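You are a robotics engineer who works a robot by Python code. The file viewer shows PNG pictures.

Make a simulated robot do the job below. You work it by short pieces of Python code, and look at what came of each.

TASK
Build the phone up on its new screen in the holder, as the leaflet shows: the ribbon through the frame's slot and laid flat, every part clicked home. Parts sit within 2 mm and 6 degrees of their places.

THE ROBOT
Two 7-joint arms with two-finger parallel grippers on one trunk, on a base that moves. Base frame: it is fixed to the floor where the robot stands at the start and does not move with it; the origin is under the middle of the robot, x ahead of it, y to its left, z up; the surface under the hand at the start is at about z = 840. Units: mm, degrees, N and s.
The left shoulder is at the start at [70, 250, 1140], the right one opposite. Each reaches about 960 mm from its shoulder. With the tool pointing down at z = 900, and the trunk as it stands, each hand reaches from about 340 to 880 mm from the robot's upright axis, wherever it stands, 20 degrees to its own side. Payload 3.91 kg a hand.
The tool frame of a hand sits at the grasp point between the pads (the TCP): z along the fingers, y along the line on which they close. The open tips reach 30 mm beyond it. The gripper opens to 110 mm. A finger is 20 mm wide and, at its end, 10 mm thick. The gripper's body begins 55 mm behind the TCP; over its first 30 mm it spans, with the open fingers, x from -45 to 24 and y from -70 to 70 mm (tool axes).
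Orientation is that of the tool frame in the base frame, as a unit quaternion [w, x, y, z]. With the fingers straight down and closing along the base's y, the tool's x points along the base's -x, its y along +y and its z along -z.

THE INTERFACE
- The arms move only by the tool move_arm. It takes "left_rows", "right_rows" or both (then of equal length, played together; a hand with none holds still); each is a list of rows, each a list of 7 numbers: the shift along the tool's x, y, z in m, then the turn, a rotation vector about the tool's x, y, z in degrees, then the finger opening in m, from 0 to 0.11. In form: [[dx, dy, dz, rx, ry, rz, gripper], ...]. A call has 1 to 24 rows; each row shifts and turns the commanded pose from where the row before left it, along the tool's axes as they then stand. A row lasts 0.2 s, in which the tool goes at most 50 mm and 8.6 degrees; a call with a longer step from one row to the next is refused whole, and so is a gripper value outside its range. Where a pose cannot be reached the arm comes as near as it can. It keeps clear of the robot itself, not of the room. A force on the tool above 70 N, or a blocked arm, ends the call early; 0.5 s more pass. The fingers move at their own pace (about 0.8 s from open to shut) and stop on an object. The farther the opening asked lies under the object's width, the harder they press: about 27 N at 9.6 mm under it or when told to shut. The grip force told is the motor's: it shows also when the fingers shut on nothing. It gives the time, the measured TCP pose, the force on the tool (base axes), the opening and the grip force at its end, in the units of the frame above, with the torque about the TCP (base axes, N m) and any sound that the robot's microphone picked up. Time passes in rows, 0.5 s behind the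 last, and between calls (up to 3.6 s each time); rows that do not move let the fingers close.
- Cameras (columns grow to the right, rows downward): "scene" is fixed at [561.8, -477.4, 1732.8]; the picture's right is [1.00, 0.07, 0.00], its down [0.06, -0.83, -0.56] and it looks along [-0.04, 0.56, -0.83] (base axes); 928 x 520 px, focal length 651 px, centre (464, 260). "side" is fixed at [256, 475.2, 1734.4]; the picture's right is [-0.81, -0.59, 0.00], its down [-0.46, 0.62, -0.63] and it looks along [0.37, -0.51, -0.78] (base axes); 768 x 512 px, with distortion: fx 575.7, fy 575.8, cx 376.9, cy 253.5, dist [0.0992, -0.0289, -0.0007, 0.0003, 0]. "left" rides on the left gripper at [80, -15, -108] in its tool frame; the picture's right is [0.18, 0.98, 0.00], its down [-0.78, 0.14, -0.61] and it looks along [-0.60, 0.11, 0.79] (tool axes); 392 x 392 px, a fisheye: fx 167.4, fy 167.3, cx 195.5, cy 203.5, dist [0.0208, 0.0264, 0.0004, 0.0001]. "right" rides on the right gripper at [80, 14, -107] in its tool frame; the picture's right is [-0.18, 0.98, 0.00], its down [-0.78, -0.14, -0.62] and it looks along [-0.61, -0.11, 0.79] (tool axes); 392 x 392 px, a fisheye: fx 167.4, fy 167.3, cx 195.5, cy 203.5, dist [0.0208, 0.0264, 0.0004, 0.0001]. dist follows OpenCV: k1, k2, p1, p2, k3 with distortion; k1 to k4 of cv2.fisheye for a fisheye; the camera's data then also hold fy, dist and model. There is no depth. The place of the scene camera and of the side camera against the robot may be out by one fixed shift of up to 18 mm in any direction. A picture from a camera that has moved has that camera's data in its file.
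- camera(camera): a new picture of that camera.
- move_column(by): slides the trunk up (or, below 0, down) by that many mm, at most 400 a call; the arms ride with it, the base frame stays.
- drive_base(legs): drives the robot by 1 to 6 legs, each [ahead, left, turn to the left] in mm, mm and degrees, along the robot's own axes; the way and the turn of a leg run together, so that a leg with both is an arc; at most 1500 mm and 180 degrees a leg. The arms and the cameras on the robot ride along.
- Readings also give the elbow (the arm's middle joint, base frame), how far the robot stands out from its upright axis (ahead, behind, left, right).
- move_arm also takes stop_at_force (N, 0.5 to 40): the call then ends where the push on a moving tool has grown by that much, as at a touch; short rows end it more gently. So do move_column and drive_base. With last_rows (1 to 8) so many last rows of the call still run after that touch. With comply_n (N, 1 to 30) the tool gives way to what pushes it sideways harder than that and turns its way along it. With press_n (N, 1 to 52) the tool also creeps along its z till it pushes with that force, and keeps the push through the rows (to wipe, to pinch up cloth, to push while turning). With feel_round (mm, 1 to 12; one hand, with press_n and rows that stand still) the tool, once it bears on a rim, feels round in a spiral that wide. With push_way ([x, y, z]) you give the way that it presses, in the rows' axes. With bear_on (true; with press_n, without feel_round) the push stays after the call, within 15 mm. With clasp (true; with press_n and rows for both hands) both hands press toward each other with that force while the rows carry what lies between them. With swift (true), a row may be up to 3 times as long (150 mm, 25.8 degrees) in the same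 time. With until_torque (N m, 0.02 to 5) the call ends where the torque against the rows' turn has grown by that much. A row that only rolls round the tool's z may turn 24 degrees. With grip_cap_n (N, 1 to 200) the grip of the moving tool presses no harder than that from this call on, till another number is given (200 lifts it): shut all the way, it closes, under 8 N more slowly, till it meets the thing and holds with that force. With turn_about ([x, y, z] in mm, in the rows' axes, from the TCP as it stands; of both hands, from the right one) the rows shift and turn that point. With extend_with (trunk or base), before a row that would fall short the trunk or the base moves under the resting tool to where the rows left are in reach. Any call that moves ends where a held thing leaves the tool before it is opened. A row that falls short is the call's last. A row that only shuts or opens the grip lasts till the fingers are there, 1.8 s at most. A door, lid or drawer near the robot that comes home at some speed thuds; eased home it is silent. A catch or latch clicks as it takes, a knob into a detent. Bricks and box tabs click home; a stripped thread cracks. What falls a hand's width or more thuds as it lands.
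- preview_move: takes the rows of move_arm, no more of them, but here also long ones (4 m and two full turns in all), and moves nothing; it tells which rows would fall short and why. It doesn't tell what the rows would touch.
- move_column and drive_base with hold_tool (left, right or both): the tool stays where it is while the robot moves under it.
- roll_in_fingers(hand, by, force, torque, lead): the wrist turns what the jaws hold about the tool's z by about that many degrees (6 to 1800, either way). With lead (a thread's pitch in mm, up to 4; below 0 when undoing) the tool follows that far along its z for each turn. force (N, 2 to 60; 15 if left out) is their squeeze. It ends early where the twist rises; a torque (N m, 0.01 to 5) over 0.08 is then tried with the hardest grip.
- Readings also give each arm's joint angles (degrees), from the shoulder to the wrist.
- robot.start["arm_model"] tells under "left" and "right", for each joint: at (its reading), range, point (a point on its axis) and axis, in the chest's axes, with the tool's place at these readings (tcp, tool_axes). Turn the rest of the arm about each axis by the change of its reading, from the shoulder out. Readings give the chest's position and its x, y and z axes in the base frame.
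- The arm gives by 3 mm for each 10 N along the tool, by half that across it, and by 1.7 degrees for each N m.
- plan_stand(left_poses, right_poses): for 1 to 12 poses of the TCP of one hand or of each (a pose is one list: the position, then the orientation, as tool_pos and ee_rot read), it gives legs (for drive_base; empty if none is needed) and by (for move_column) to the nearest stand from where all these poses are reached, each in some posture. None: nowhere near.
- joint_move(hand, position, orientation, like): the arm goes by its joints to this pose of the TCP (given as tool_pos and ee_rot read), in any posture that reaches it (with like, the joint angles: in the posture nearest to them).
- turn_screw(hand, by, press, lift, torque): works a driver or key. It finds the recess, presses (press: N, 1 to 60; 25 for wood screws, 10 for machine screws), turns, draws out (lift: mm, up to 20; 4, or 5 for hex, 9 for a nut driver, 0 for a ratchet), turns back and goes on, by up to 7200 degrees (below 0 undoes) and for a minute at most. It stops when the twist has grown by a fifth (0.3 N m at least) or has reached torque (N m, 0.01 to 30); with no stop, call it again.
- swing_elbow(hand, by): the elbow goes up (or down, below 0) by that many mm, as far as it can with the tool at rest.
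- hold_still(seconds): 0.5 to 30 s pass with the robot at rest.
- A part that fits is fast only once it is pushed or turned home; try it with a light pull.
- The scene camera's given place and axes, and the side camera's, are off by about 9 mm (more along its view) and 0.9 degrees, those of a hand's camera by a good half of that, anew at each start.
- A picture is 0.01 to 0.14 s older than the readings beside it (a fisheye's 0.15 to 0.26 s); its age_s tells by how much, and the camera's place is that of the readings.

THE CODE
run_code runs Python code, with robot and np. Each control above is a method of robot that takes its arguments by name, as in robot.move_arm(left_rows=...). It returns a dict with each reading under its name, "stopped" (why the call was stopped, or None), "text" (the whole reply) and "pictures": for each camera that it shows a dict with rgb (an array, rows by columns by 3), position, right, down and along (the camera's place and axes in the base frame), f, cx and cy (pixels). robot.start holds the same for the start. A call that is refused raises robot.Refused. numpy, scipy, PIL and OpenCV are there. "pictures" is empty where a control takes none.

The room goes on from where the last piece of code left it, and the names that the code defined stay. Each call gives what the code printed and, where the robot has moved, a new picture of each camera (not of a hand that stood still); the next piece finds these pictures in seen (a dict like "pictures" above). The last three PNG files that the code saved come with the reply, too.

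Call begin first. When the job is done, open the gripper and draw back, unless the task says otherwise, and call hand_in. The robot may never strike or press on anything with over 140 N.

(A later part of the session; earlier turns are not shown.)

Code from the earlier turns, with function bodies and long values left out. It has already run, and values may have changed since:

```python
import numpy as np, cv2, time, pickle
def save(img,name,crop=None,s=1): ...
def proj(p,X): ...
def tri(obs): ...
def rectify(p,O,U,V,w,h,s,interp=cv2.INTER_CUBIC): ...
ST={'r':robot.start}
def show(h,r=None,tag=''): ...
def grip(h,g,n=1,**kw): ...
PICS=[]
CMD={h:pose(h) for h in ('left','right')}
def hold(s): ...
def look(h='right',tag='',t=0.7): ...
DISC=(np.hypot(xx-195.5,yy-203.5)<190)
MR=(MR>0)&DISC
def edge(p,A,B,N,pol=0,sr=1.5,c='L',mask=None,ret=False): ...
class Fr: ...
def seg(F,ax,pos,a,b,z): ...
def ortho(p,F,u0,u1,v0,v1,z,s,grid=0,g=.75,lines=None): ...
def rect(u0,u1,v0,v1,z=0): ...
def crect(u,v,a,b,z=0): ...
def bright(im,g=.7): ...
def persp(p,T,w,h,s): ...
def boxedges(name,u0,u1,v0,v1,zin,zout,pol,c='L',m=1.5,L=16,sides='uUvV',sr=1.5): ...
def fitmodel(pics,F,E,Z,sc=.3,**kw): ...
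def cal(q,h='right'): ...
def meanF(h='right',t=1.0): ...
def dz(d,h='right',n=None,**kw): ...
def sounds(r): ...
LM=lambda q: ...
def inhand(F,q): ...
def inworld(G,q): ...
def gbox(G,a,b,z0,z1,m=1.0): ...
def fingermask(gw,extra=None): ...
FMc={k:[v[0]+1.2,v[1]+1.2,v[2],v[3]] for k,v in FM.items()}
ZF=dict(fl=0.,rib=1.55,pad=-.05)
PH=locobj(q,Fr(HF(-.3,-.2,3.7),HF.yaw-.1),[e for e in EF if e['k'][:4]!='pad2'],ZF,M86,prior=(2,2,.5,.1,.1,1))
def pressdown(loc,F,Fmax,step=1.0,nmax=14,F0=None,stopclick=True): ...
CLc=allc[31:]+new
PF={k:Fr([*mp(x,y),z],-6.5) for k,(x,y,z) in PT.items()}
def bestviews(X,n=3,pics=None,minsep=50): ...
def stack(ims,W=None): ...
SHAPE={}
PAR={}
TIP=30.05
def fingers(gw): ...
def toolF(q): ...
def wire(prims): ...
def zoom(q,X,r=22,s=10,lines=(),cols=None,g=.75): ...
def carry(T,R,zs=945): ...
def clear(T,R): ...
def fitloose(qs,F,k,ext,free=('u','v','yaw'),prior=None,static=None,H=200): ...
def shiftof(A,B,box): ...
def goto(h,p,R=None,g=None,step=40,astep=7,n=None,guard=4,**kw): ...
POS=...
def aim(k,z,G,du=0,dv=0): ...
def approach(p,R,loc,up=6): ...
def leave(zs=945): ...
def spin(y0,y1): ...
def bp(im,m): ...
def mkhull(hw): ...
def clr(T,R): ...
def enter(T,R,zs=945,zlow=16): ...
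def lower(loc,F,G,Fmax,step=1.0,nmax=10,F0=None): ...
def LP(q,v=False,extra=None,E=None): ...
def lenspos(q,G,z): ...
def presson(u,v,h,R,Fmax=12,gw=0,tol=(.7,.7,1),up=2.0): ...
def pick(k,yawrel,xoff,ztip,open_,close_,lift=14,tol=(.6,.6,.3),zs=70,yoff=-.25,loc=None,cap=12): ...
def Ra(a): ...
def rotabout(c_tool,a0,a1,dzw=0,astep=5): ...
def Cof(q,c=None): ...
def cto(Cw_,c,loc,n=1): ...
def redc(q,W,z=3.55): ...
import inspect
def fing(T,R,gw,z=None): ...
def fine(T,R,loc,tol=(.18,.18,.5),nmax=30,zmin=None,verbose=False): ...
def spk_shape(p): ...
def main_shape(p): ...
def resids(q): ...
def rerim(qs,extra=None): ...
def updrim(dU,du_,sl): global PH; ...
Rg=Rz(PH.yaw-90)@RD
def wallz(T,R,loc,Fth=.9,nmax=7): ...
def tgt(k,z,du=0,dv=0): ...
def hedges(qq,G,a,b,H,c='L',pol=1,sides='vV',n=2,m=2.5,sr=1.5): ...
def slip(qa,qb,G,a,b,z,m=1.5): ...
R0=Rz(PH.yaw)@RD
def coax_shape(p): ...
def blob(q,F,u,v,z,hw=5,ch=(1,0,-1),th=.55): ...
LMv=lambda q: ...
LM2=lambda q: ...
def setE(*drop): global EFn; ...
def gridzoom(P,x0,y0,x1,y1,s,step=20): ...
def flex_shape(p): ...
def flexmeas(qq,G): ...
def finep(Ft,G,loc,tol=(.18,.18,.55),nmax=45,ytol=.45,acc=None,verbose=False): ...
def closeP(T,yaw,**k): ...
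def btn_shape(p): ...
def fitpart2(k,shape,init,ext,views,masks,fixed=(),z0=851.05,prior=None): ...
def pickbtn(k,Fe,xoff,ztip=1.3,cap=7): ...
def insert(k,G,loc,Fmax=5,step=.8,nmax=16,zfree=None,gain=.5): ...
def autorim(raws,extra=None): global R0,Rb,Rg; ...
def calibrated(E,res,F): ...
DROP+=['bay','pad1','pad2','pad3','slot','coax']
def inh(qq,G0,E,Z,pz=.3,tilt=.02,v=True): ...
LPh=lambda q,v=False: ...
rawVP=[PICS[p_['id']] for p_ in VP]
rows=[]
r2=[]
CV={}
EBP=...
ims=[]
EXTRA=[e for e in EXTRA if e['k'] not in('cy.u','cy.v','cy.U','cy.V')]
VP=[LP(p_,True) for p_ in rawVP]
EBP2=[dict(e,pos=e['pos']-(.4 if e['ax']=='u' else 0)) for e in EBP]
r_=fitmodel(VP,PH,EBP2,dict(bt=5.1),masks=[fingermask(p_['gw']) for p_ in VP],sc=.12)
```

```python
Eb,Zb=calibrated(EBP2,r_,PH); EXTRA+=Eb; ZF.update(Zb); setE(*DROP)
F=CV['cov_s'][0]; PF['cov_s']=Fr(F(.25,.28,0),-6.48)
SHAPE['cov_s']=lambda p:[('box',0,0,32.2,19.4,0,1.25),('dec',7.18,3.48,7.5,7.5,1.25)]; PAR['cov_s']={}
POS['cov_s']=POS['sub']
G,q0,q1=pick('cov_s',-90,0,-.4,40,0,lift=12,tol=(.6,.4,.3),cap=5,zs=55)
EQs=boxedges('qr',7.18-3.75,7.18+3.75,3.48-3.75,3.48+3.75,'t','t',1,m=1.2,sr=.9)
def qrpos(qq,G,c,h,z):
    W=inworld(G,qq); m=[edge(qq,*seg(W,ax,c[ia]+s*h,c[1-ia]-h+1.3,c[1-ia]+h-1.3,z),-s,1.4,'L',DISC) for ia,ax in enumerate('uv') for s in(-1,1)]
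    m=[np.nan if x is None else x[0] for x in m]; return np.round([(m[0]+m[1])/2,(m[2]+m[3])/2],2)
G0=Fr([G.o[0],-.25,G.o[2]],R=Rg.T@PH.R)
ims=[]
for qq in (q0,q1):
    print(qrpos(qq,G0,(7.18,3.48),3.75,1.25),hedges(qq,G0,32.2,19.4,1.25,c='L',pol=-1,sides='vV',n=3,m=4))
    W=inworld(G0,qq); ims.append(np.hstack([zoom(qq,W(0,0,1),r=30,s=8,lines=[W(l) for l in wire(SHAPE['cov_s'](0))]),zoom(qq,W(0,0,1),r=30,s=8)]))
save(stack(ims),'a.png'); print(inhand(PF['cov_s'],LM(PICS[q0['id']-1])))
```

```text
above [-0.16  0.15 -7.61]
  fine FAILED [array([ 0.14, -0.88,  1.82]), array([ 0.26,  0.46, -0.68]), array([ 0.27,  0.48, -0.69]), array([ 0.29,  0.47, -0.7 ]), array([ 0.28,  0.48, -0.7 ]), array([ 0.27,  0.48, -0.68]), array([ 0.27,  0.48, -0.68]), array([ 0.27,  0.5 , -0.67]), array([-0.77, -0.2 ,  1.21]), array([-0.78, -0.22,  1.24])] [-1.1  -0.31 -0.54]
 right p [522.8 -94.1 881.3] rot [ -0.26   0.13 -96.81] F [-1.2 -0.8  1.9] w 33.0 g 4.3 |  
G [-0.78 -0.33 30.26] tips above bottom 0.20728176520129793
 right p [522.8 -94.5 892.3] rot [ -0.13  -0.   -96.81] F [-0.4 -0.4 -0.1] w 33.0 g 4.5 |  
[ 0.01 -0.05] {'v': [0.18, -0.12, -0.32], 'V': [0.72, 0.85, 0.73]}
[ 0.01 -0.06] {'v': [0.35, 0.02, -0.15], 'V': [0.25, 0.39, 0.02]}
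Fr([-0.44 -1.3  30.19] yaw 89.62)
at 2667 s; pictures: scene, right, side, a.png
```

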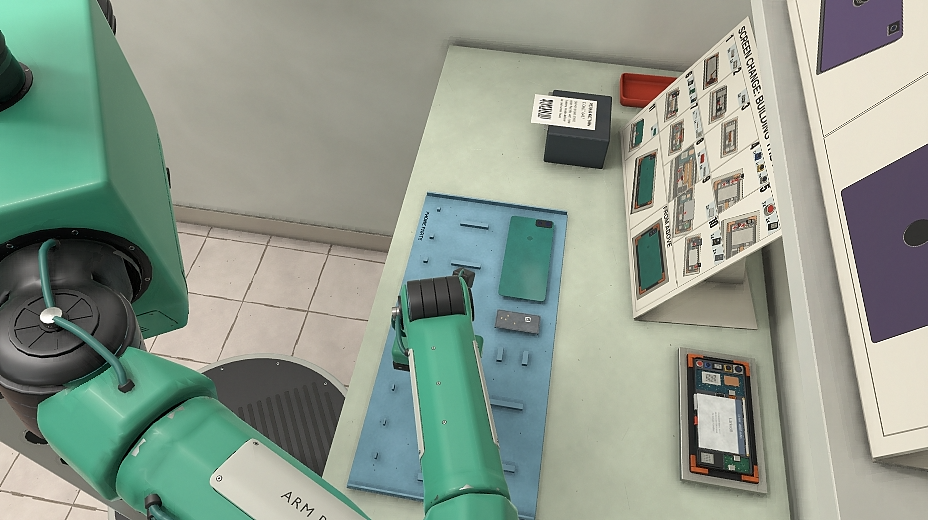

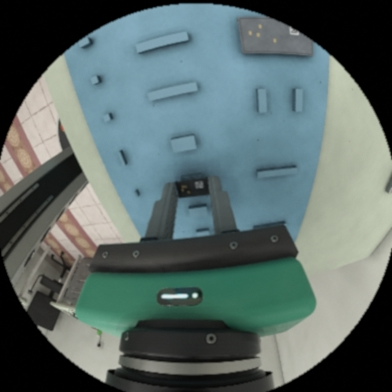

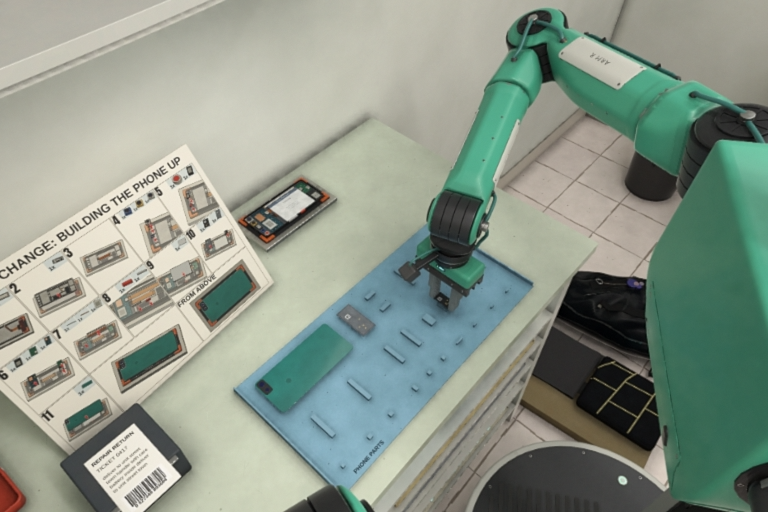

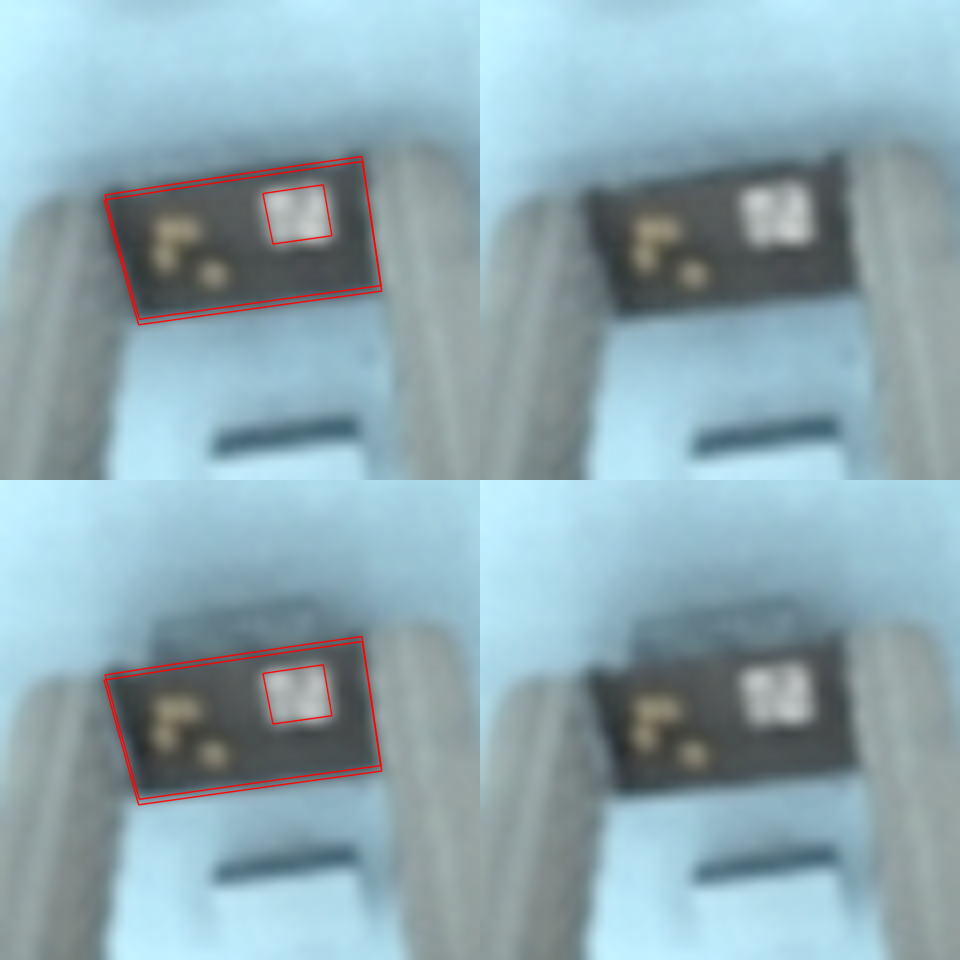

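```python
G=Fr([-.75,-.25,30.25],R=Rg.T@PH.R); qref=q1
LPh=lambda q,v=False:LP(q,v,extra=[gbox(G,32.5,19.6,-2,1.3)])
goto('right',[620,-110,900],Rg,step=12); qq=cal(look()); print(qrpos(qq,G,(7.18,3.48),3.75,1.25)); show('right')
T,R=aim('cov_s',10,G); print(PH.inv(T),clr(T,R))
goto('right',[*T[:2],T[2]+12],R,step=15)
approach(T,R,LPh,up=3)
q=LPh(look(),True); resids(q); print(qrpos(q,G,(7.18,3.48),3.75,1.25)); show('right')
```

```text
[ 0.03 -0.1 ]
 right p [ 620.7 -107.   902.4] rot [ -0.13  -0.   -96.81] F [0.1 0.3 0. ] w 33.0 g 4.8 |  
[ 17.4  -68.35  40.25] (np.float64(112.89030647790513), np.float64(18.600000000000037))
approach [ 0.71 -0.19 -3.8 ]
 LP [ 17.63 -68.53  40.08] (40, 13) res 0.057 off [ 1.51 -0.47  0.14]
   sh.u [0.26]
   sh.U [-0.22]
   sh.v [0.25, 0.26]
   sh.V [-0.23, -0.15]
   cu.u [0.1]
   cu.U [-0.1]
   cu.v [0.11, 0.2]
   cu.V [0.03, 0.07]
   sp.u [0.0]
   sp.V [-0.1, -0.14]
   cs.u [0.02]
   cs.v [0.37]
   bt.v [-0.14, -0.06, 0.06]
   bt.V [-0.16, -0.13, -0.05]
   band.U [-0.06, -0.01, 0.01, -0.01, -0.07, -0.04]
   bt.u [0.05, 0.05]
   hout.u [0.02, 0.04, 0.05, 0.02, -0.09, 0.02, -0.04, -0.12, -0.05, 0.03, 0.1, 0.07, 0.08, 0.08]
   hout.U [0.07, -0.03, -0.07, -0.0, -0.04, -0.08, -0.02, -0.01, -0.06, -0.03, 0.05, 0.03, 0.04, 0.08]
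[0. 0.]
 right p [ 928. -176.  895.] rot [  0.13  -0.13 -96.81] F [-0.6 -0.2 -0.1] w 33.0 g 4.1 |
at 2680 s; pictures: scene, right, side
```

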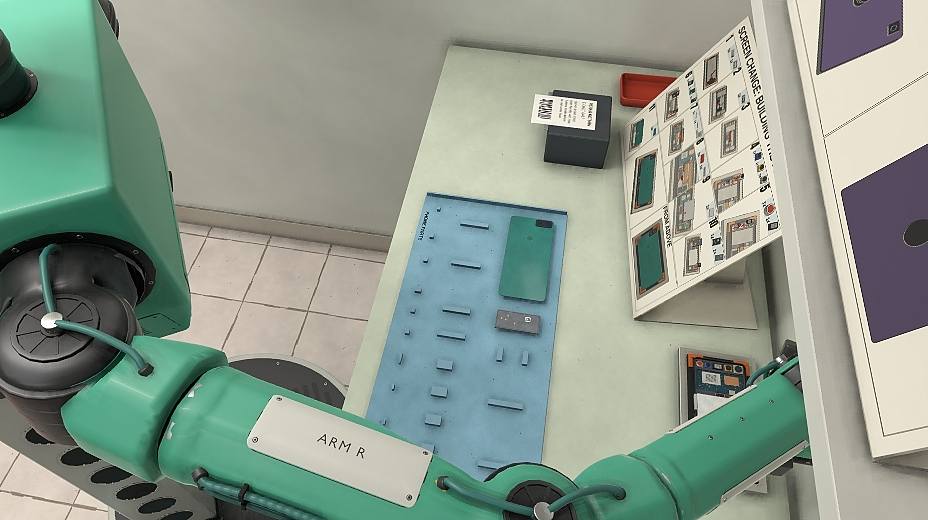

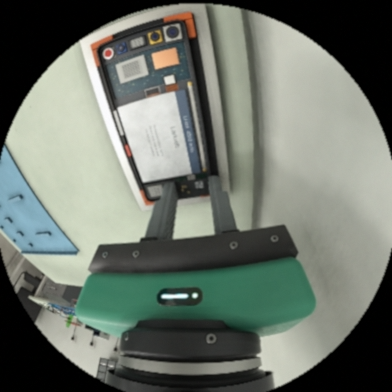

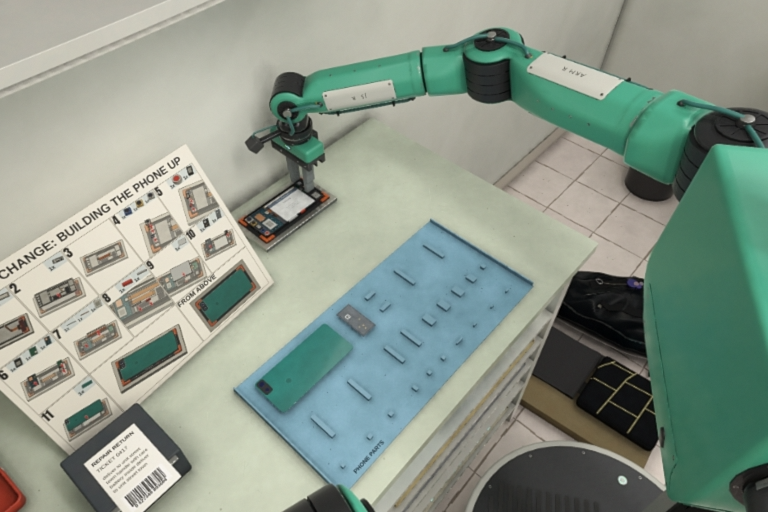

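```python
q,ok=finep(tgt('cov_s',8.6),G,LPh,tol=(.4,.4,.6),nmax=15)
F0=meanF(t=1.2); q,d=pressdown(LPh,PH,.9,step=.7,nmax=6,F0=F0); zw=PH.inv(q['Tp'])[2]-TIP; dz(2.0); print(zw,qrpos(q,G,(7.18,3.48),3.75,1.25))
assert 5.8<zw<7
q,ok=finep(tgt('cov_s',zw+.6-.2),G,LPh,tol=(.17,.17,.55),nmax=70,ytol=.4)
print('F',meanF(t=1)-F0,qrpos(q,G,(7.18,3.48),3.75,1.25))
if ok:
    r=grip('right',37.5,n=2); print(sounds(r)); q1=LP(look(),True)
    dz(6,n=2); goto('right',CMD['right'][0]+PH.R@[-3,-24,0],g=50,step=8); q2=LP(look(),True)
    Wk=tgt('cov_s',2.9); L=[Wk(l) for l in wire(SHAPE['cov_s'](0))]
    for qq in (q1,q2): print(qrpos(qq,inhand(Wk,qq),(7.18,3.48),3.75,1.25))
    save(stack([np.hstack([zoom(q,Wk(0,0,1.5),r=30,s=8,lines=L,g=.6), zoom(q,Wk(0,0,1.5),r=30,s=8,g=.6)]) for q in (q1,q2)]),'a.png')
```

```text
finep ok after 2 err [-0.41 -0.2  -0.09] yaw 0.19
  tip [ 17.13 -68.29   7.34] F [0.2  0.29 0.  ] T [-0.02, 0.05, 0.01] []
  tip [ 17.24 -67.88   7.19] F [-0.06  0.24  0.  ] T [0.01, 0.0, 0.02] []
  tip [ 17.49 -68.52   6.32] F [-0.31  0.25  0.7 ] T [0.0, -0.01, 0.02] []
  tip [ 17.49 -68.53   6.31] F [-0.18  0.09  0.93] T [-0.04, -0.01, 0.02] []
6.306896634223175 [ 0.03 -0.01]
  finep ok after 8 err [-0.17  0.13 -0.54] yaw 0.20
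F [-0.41  0.   -0.07] [ 0.02 -0.01]
[]
 LP [ 16.68 -68.32  37.54] (41, 14) res 0.059 off [ 0.76 -0.68  0.38]
 LP [ 13.98 -92.43  42.7 ] (42, 20) res 0.043 off [ 0.48 -0.88  0.63]
[0.05 0.19]
[0.08 0.17]
at 2714 s; pictures: scene, right, side, a.png
```

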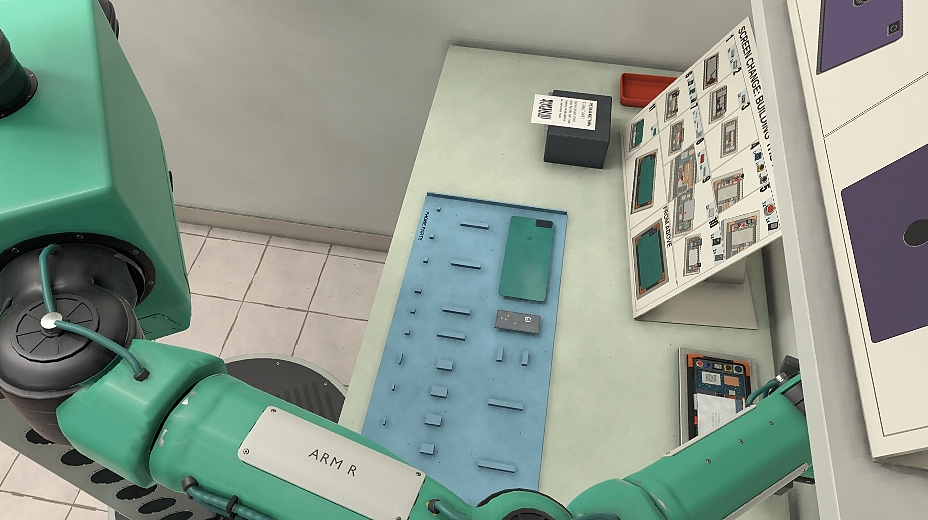

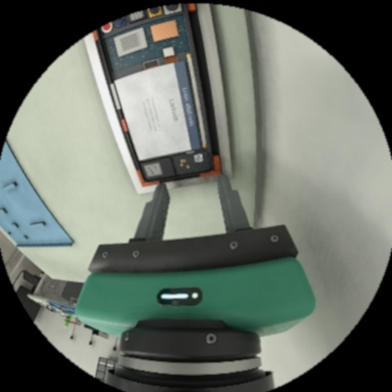

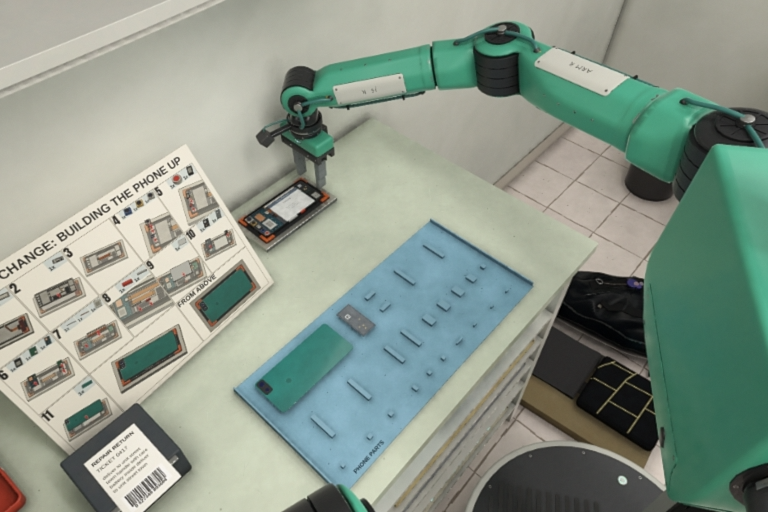

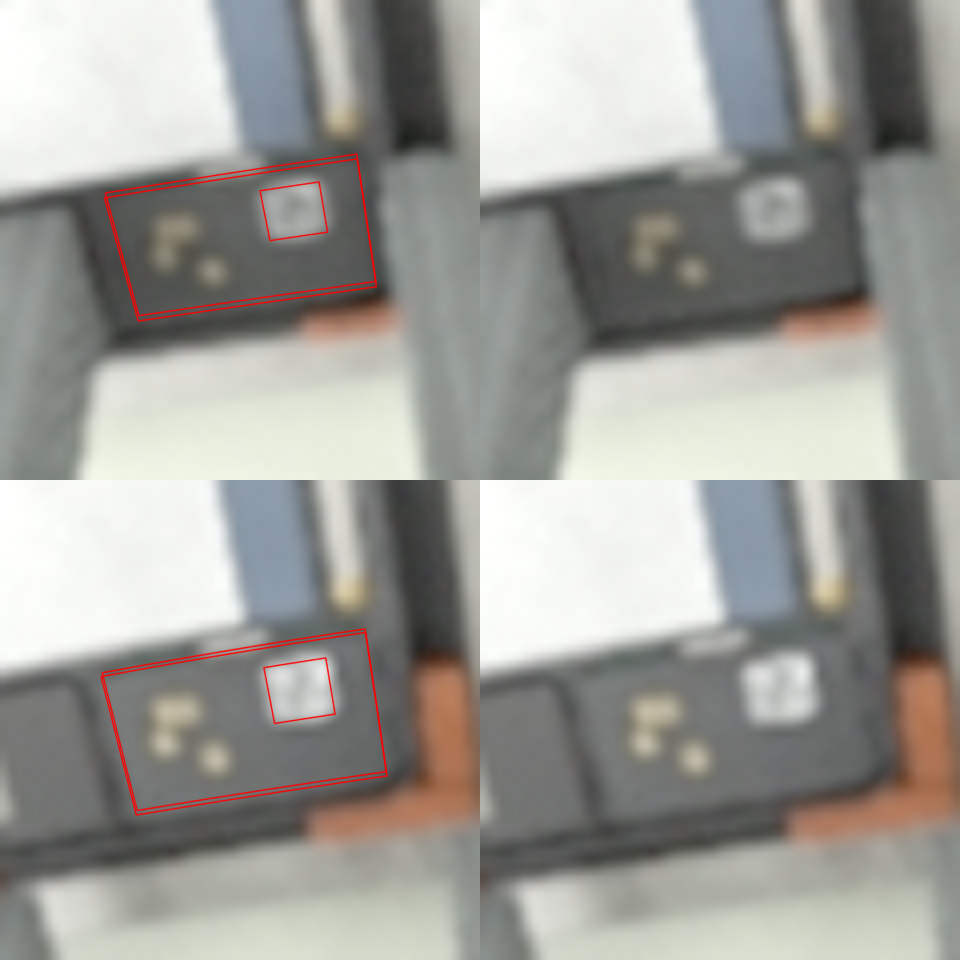

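```python
grip('right',0,n=6,grip_cap_n=20); hold(.8)
q=presson(17.15,-68.2,4.4,Rg,Fmax=9,tol=(.5,1,1),up=3.3)
goto('right',CMD['right'][0]+PH.R@[-5,-25,4],g=40,step=10); q2=LP(look(),True); print(qrpos(q2,inhand(Wk,q2),(7.18,3.48),3.75,1.25))
save(np.hstack([zoom(q2,Wk(0,0,1.5),r=30,s=8,lines=L,g=.6), zoom(q2,Wk(0,0,1.5),r=30,s=8,g=.6)]),'a.png')
```

```text
tip [ 17.51 -69.25   6.41] F [ 0.04 -0.52 -0.07] T [-0.01, 0.0, 0.01] []
  tip [ 16.61 -69.09   5.33] F [-0.02 -0.25 -0.29] T [0.0, 0.0, -0.03] []
  tip [ 16.83 -68.87   4.56] F [ 0.37 -0.45  0.86] T [-0.06, -0.03, -0.04] ['heard: snap']
 LP [ 12.09 -92.95  47.15] (42, 21) res 0.040 off [ 1.28 -0.97  1.09]
[0.27 0.31]
at 2730 s; pictures: scene, right, side, a.png
```

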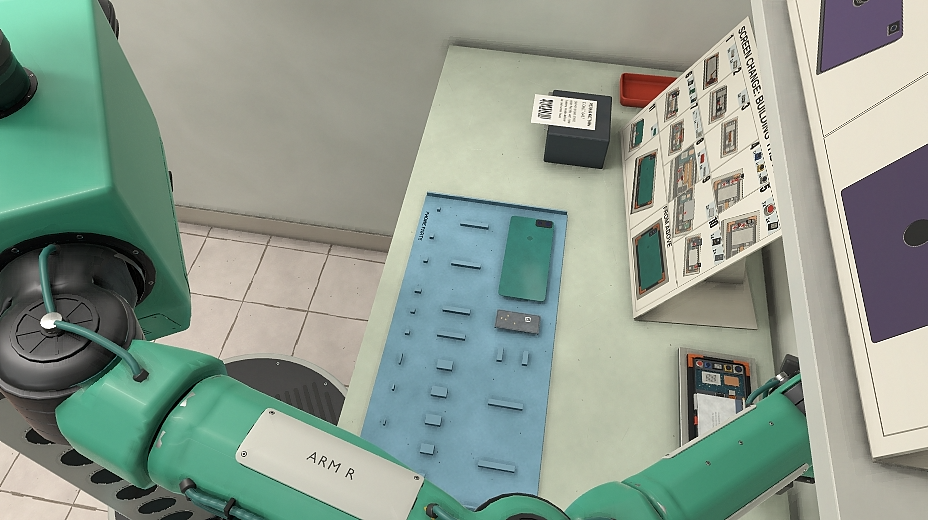

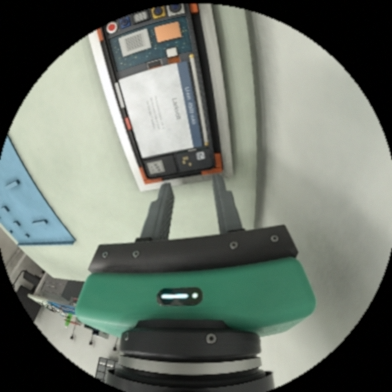

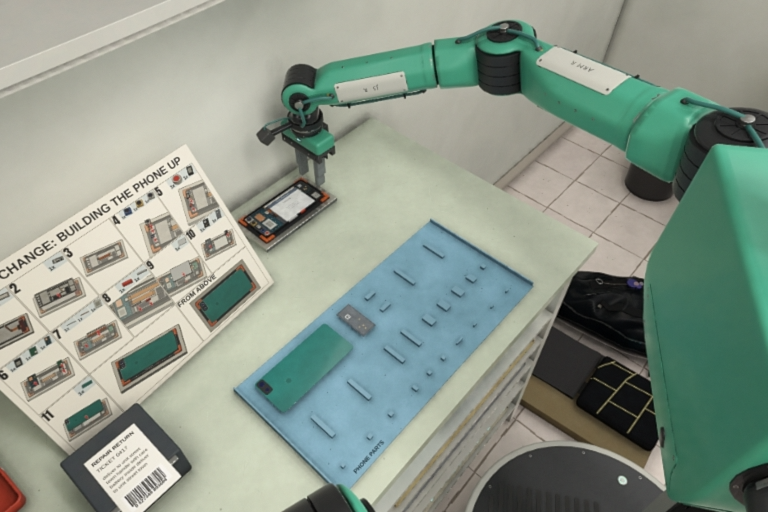

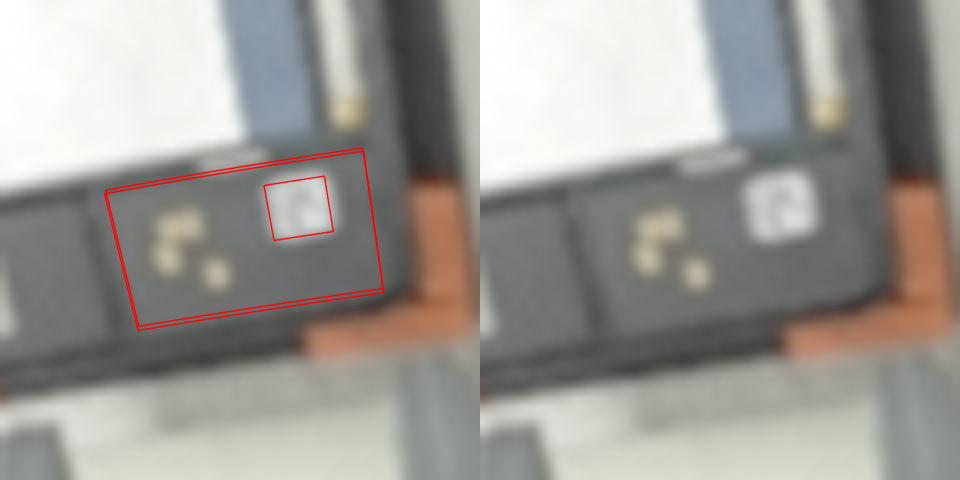

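```python
exec(inspect.getsource(pick).replace('tol=tol,nmax=10)','tol=tol,nmax=40); assert ok; ST["qpre"]=q'))
leave(); spin(-96.5,-6.5)
F=CV['cov_b'][0]; PF['cov_b']=Fr(F(.73,.42,0),-6.65)
SHAPE['cov_b']=lambda p:[('box',0,0,66.7,30.2,0,1.35),('dec',14.9,5.8,8.45,8.45,1.35)]; PAR['cov_b']={}
POS['cov_b']=POS['main']
G,q0,q1=pick('cov_b',0,0,-.4,38,0,lift=12,tol=(.6,.45,.35),cap=6,zs=55)
Gp=inhand(PF['cov_b'],ST['qpre']); print(Gp)
G0=Fr([Gp.o[0],-.25,Gp.o[2]],R=R0.T@PH.R)
ims=[]
for qq in (q0,q1):
    print(qrpos(qq,G0,(14.9,5.8),4.22,1.35),hedges(qq,G0,66.7,30.2,1.35,c='L',pol=-1,sides='uUvV',n=3,m=4))
    W=inworld(G0,qq); ims.append(np.hstack([zoom(qq,W(0,0,1),r=45,s=5,lines=[W(l) for l in wire(SHAPE['cov_b'](0))]),zoom(qq,W(0,0,1),r=45,s=5)]))
save(stack(ims),'a.png')
```

```text
above [ 0.96 -0.14 -8.59]
  fine ok after 4 err(tool) [0.06 0.07 0.16]
 right p [632.2  26.4 880.4] rot [ 0.11  0.11 -6.54] F [-0.4 -0.2 -0.6] w 31.6 g 5.4 |  
G [-0.22 -0.27 29.51] tips above bottom -0.5391185947734414
 right p [630.9  29.  891. ] rot [ 0.11  0.11 -6.54] F [-0.7 -0.1 -1.2] w 31.6 g 5.6 |  
Fr([-0.01 -0.29 29.81] yaw -179.83)
[ nan -0.1] {'u': [nan, -0.07, -1.08], 'U': [1.39, nan, nan], 'v': [-0.77, nan, nan], 'V': [0.39, 0.81, 0.78]}
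[  nan -0.08] {'u': [-0.13, 0.52, -0.4], 'U': [1.23, 1.37, nan], 'v': [-0.81, nan, -0.83], 'V': [0.26, 0.67, 0.84]}
at 2757 s; pictures: scene, right, side, a.png
```

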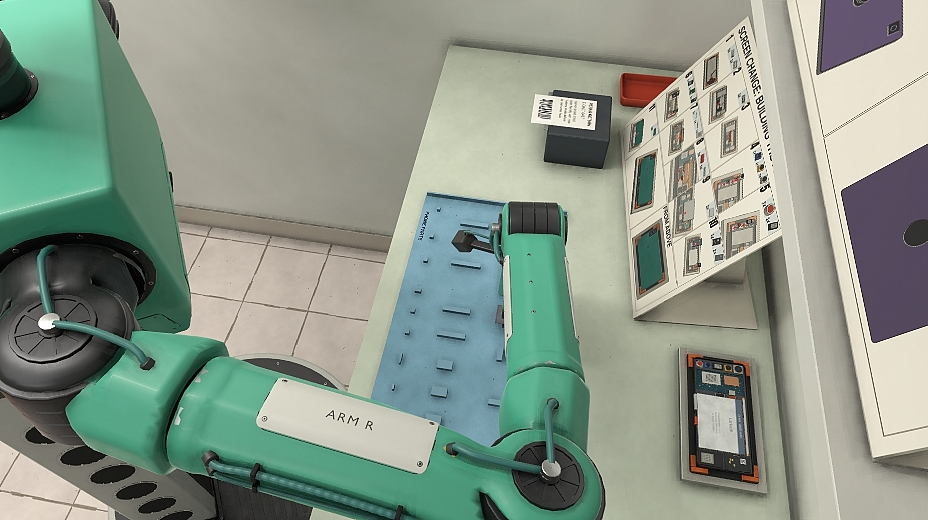

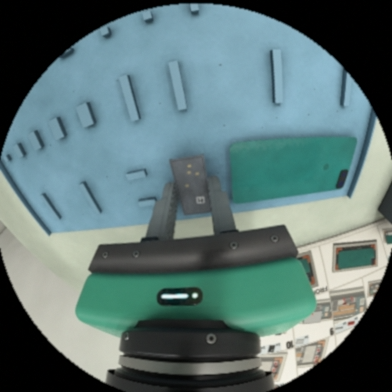

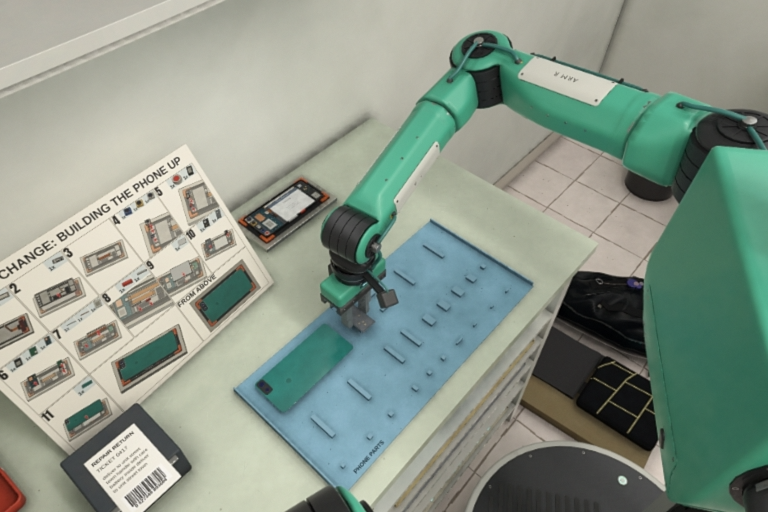

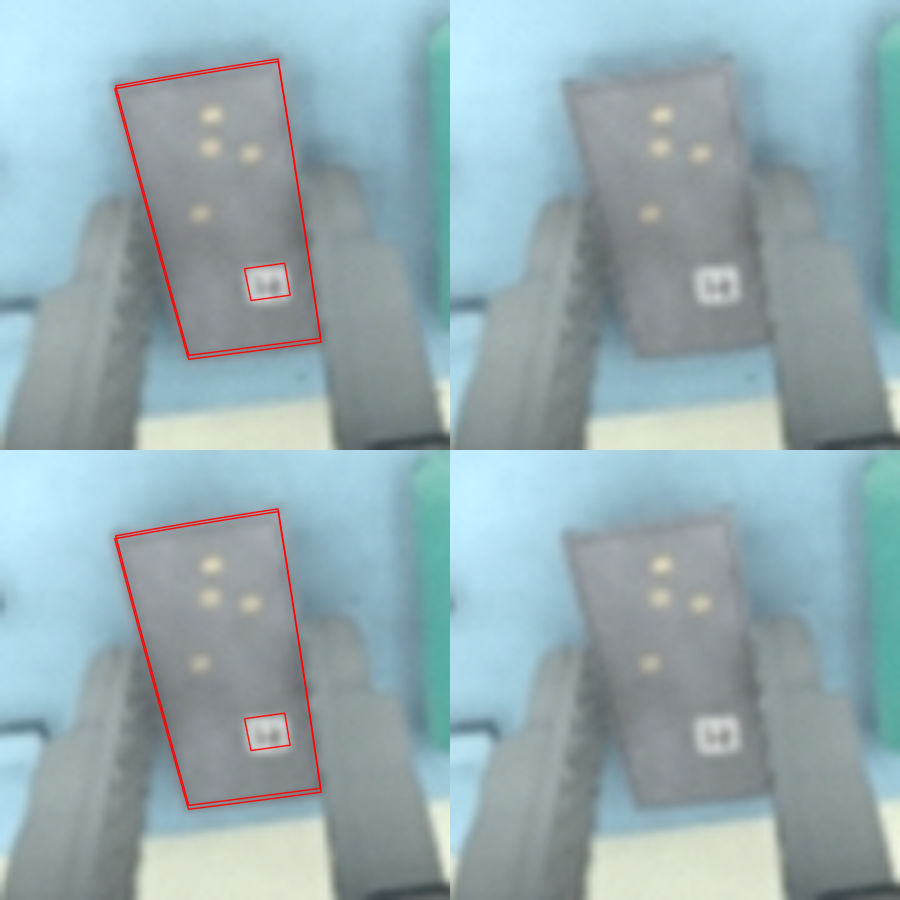

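```python
Fk=PF['cov_b']; pads=[]
for (u_,v_) in ((-4.3,-4.7),(-15.8,7.5),(-18.4,0),(-24.9,1.7)):
    obs=[]
    for i in (40,16,36,37):
        b=blob(CLc[i],Fk,u_,v_,1.35,hw=2.8); obs.append((CLc[i],proj(CLc[i],Fk(*b,1.35))))
    X,e=tri(obs)[:2]; pads.append(Fk.inv(X)); print(Fk.inv(X),e)
pads=np.array(pads); zt=pads[:,2].mean()
def padoff(qq,W): return np.array([blob(qq,W,p_[0],p_[1],zt,hw=3)-p_[:2] for p_ in pads])
print('pre',padoff(ST['qpre'],Fk).round(2).tolist())
for qq in (q0,q1): print(padoff(qq,inworld(G0,qq)).round(2).tolist())
save(np.hstack([ortho(CLc[i],Fk,-38,38,-19,19,zt,8,grid=5,g=.8,lines=[crect(0,0,67.7,31.6)]) for i in (40,16,37)]),'a.png')
```

```text
[-4.41 -4.73  1.26] [0.14, 0.13, 0.04, 0.01]
[-15.99   7.27   1.26] [0.17, 0.19, 0.06, 0.11]
[-18.62  -0.09   1.27] [0.11, 0.05, 0.02, 0.04]
[-25.15   1.55   1.25] [0.28, 0.16, 0.13, 0.05]
pre [[0.06, -0.09], [0.14, -0.01], [0.12, 0.12], [0.06, -0.11]]
[[0.34, -0.05], [0.5, -0.04], [0.42, 0.01], [0.3, -0.2]]
[[0.4, -0.06], [0.54, -0.0], [0.37, -0.03], [0.34, -0.11]]
at 2757 s; pictures: a.png
```

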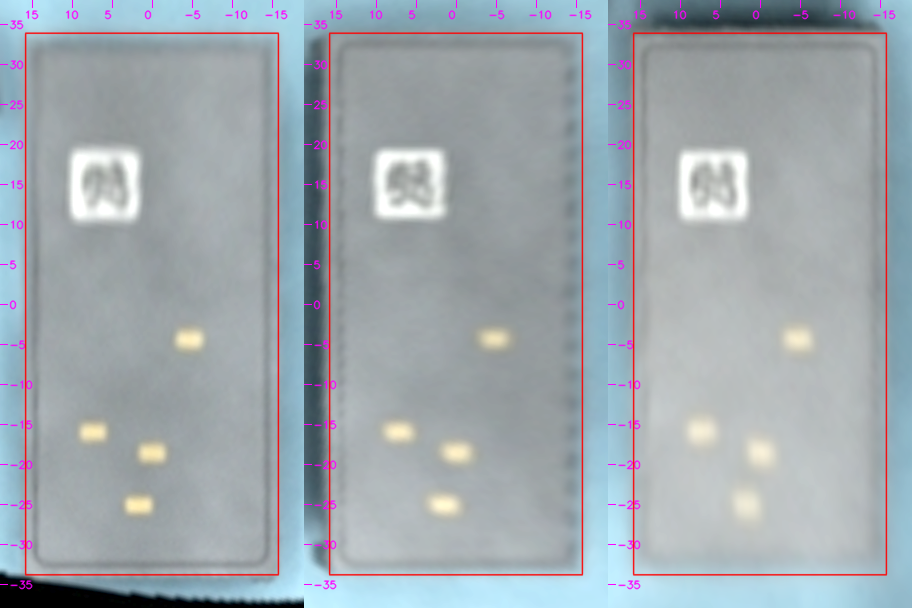

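```python
G=Fr([-.27,-.17,29.55],R=R0.T@PH.R); qref=q1
DROP+=['sh','cu']; setE(*DROP)
LPh=lambda q,v=False:LP(q,v,extra=[gbox(G,67.7,31.6,-3,1.4)])
T,R=aim('cov_b',11,G); print(PH.inv(T),clr(T,R))
enter(T+[0,0,6],R,zlow=16)
approach(T,R,LPh,up=3)
q=LPh(look(),True); resids(q); print(padoff(q,inworld(G,q)).round(2).tolist(),'red',redc(q,tgt('motor',0)))
save(np.hstack([ortho(q,PH,-46,46,-30,92,z,4.5,grid=10,lines=[rect(*FMc[k]) for k in ('main','bay','motor')]) for z in (3.55,)]),'a.png')
```

```text
[-0.17 48.27 40.55] (np.float64(42.12993867819954), np.float64(36.16999999999999))
approach [ 0.46  0.37 -2.81]
 LP [ 0.44 48.75 41.21] (22, 10) res 0.040 off [ 1.94 -0.69  0.24]
   sp.u [-0.02]
   sp.U [0.08]
   sp.v [-0.27]
   sp.V [0.45, 0.35]
   bt.v [-0.06, -0.08, -0.1]
   bt.V [0.32, 0.45]
   band.U [0.19, 0.1, 0.0, 0.06]
   bt.u [-0.03, 0.01]
   hout.u [0.05, -0.06, 0.03, -0.04, 0.02, -0.03, -0.01, -0.03, 0.03, -0.04, 0.05, -0.03, -0.07, -0.04]
   hout.V [-0.24, -0.01, -0.03, -0.09]
[[0.02, -0.18], [0.04, -0.1], [0.02, -0.02], [-0.03, -0.19]] red [0.3  0.06]
at 2770 s; pictures: scene, right, side, a.png
```

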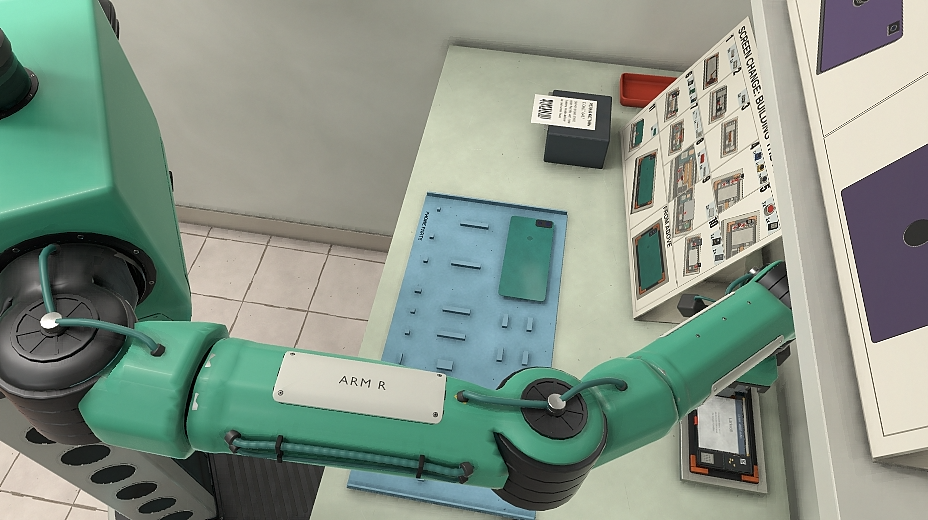

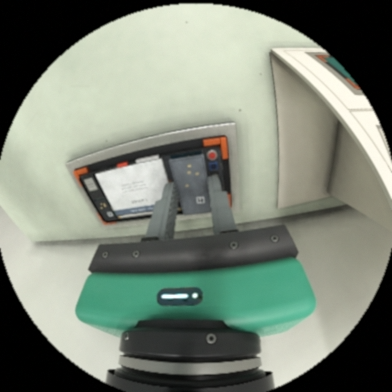

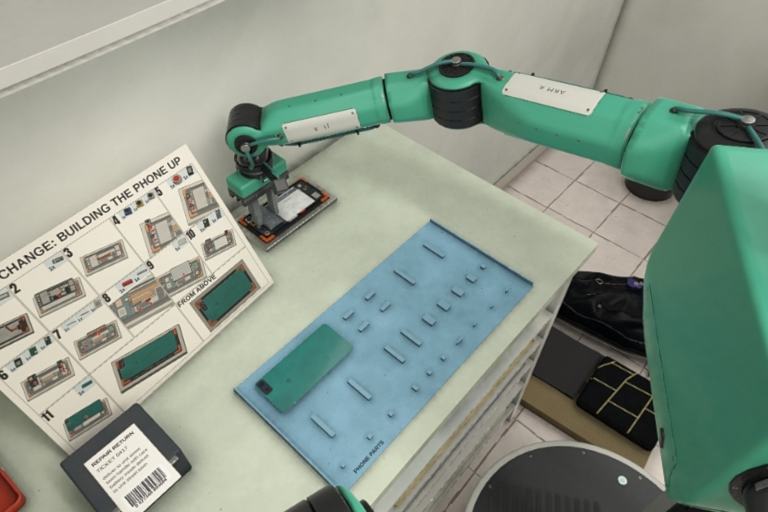

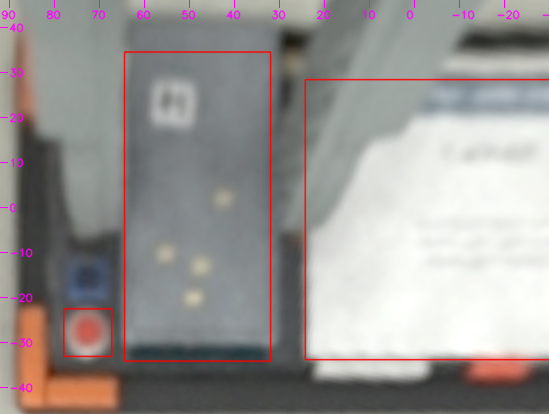

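```python
q,ok=finep(tgt('cov_b',9.5),G,LPh,tol=(.4,.4,.7),nmax=15,ytol=.4)
goto('right',CMD['right'][0]+[0,0,-1.8]); F0=meanF(t=1.2)
q,d=pressdown(LPh,PH,.9,step=.7,nmax=6,F0=F0); zw=PH.inv(q['Tp'])[2]-TIP; dz(2.0); print(zw,padoff(q,inworld(G,q)).mean(0))
assert 4.6<zw<6
q,ok=finep(tgt('cov_b',zw+.6+.5,dv=.05),G,LPh,tol=(.22,.16,.55),nmax=70,ytol=.25)
print('F',meanF(t=1)-F0,padoff(q,inworld(G,q)).mean(0))
if ok:
    r=grip('right',36,n=2); print(sounds(r)); q1=LP(look(),True)
    dz(8,n=2); goto('right',CMD['right'][0]+PH.R@[25,-10,0],g=70,step=8); q2=LP(look(),True)
    Wk=tgt('cov_b',3.7); L=[Wk(l) for l in wire(SHAPE['cov_b'](0))]
    for qq in (q1,q2): print(padoff(qq,Wk).round(2).tolist())
    save(stack([np.hstack([zoom(q,Wk(0,0,1.5),r=48,s=5,lines=L,g=.6), zoom(q,Wk(0,0,1.5),r=48,s=5,g=.6)]) for q in (q1,q2)]),'a.png')
```

```text
finep ok after 1 err [ 0.15 -0.21 -0.06] yaw 0.04
  tip [-0.41 48.18  5.7 ] F [ 0.09 -0.04  0.08] T [0.02, -0.02, 0.0] []
  tip [-0.22 48.02  5.58] F [ 0.13 -0.14 -0.04] T [-0.03, -0.01, 0.0] []
  tip [-0.01 47.75  5.21] F [0.41 0.04 1.67] T [-0.06, 0.0, -0.04] []
5.210938143021462 [ 0.   -0.12]
  finep ok after 10 err [ 0.04  0.14 -0.01] yaw 0.03
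F [ 0.13 -0.11  0.19] [ 0.04 -0.15]
[]
 LP [-0.   47.74 36.3 ] (24, 10) res 0.052 off [ 1.39 -1.09  1.03]
 LP [25.02 38.34 44.16] (32, 15) res 0.046 off [ 0.92 -1.54  0.56]
[[0.31, -0.27], [0.3, -0.27], [0.05, -0.12], [0.11, 0.07]]
[[0.04, -0.25], [0.08, -0.23], [0.05, -0.16], [0.02, -0.14]]
at 2806 s; pictures: scene, right, side, a.png
```

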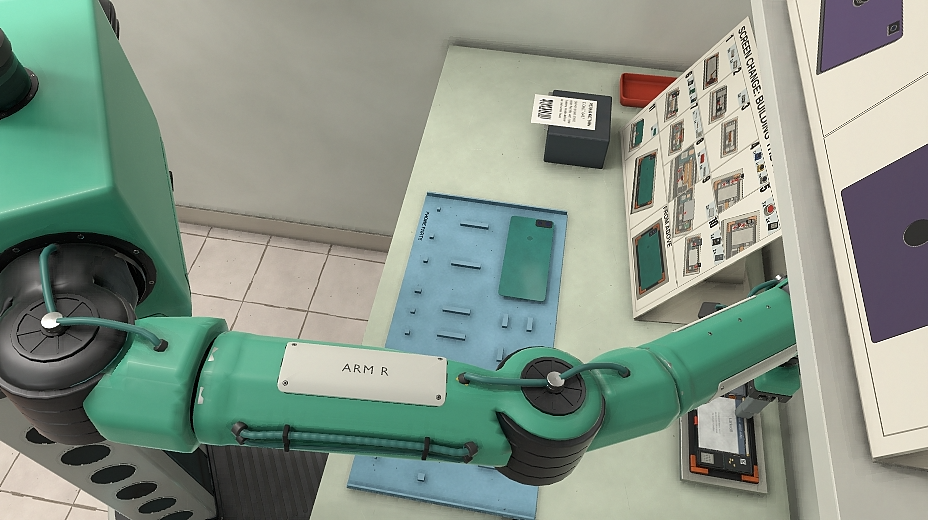

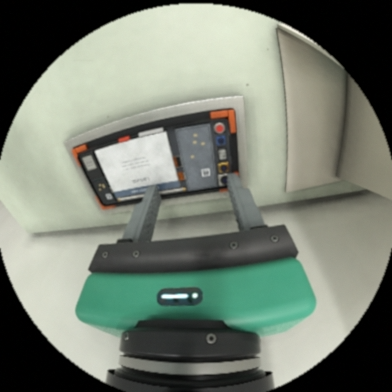

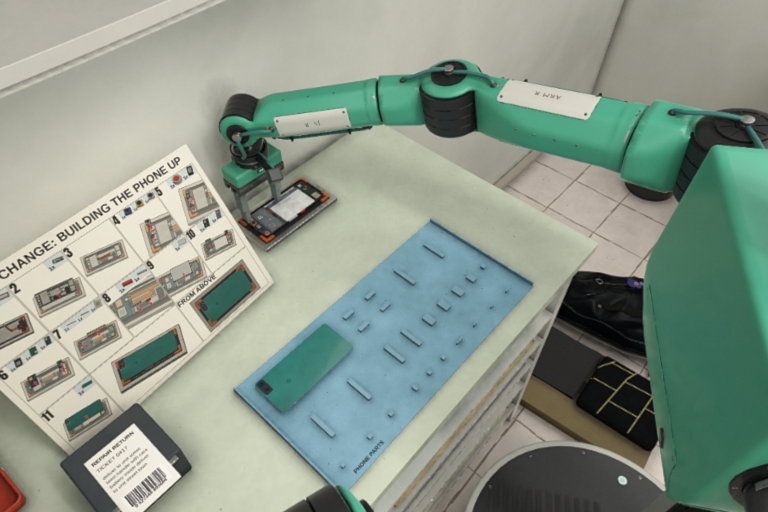

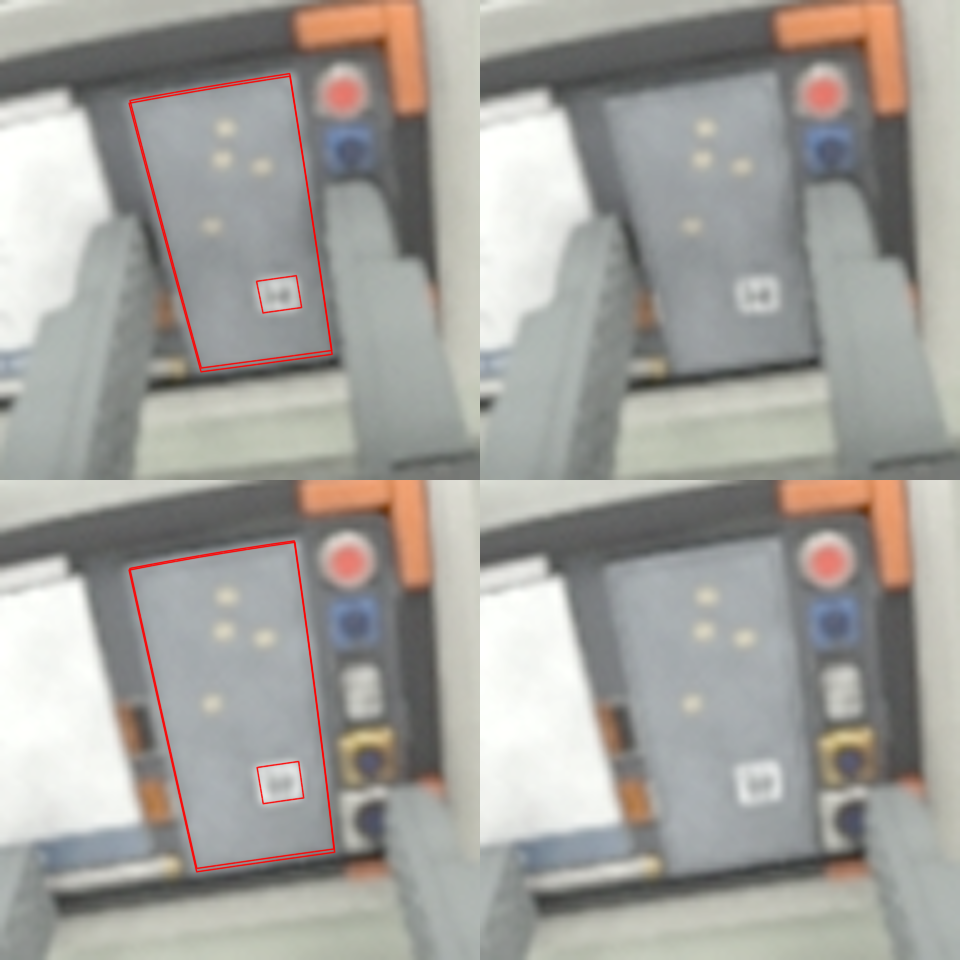

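```python
import inspect
r=grip('right',0,n=6,grip_cap_n=20); hold(.8)
q=presson(0,48,5.2,R0,Fmax=9,tol=(1,1,1),up=3)
print(padoff(q,tgt('cov_b',3.7)))
```

```text
tip [ 0.29 47.67  7.3 ] F [0.08 0.03 0.25] T [0.01, 0.02, -0.01] []
  tip [-0.08 48.27  5.83] F [-0.42 -0.17  0.17] T [0.0, 0.0, 0.03] []
  tip [ 0.19 48.11  4.76] F [-0.04 -0.06  0.21] T [0.04, 0.0, -0.01] []
  tip [-0.45 47.98  4.49] F [0.54 0.84 1.88] T [0.01, -0.07, 0.06] ['heard: snap']
[[ 0.46  1.45]
 [-0.09 -0.28]
 [-0.13  0.04]
 [-0.28 -0.17]]
at 2823 s; pictures: scene, right, side
```

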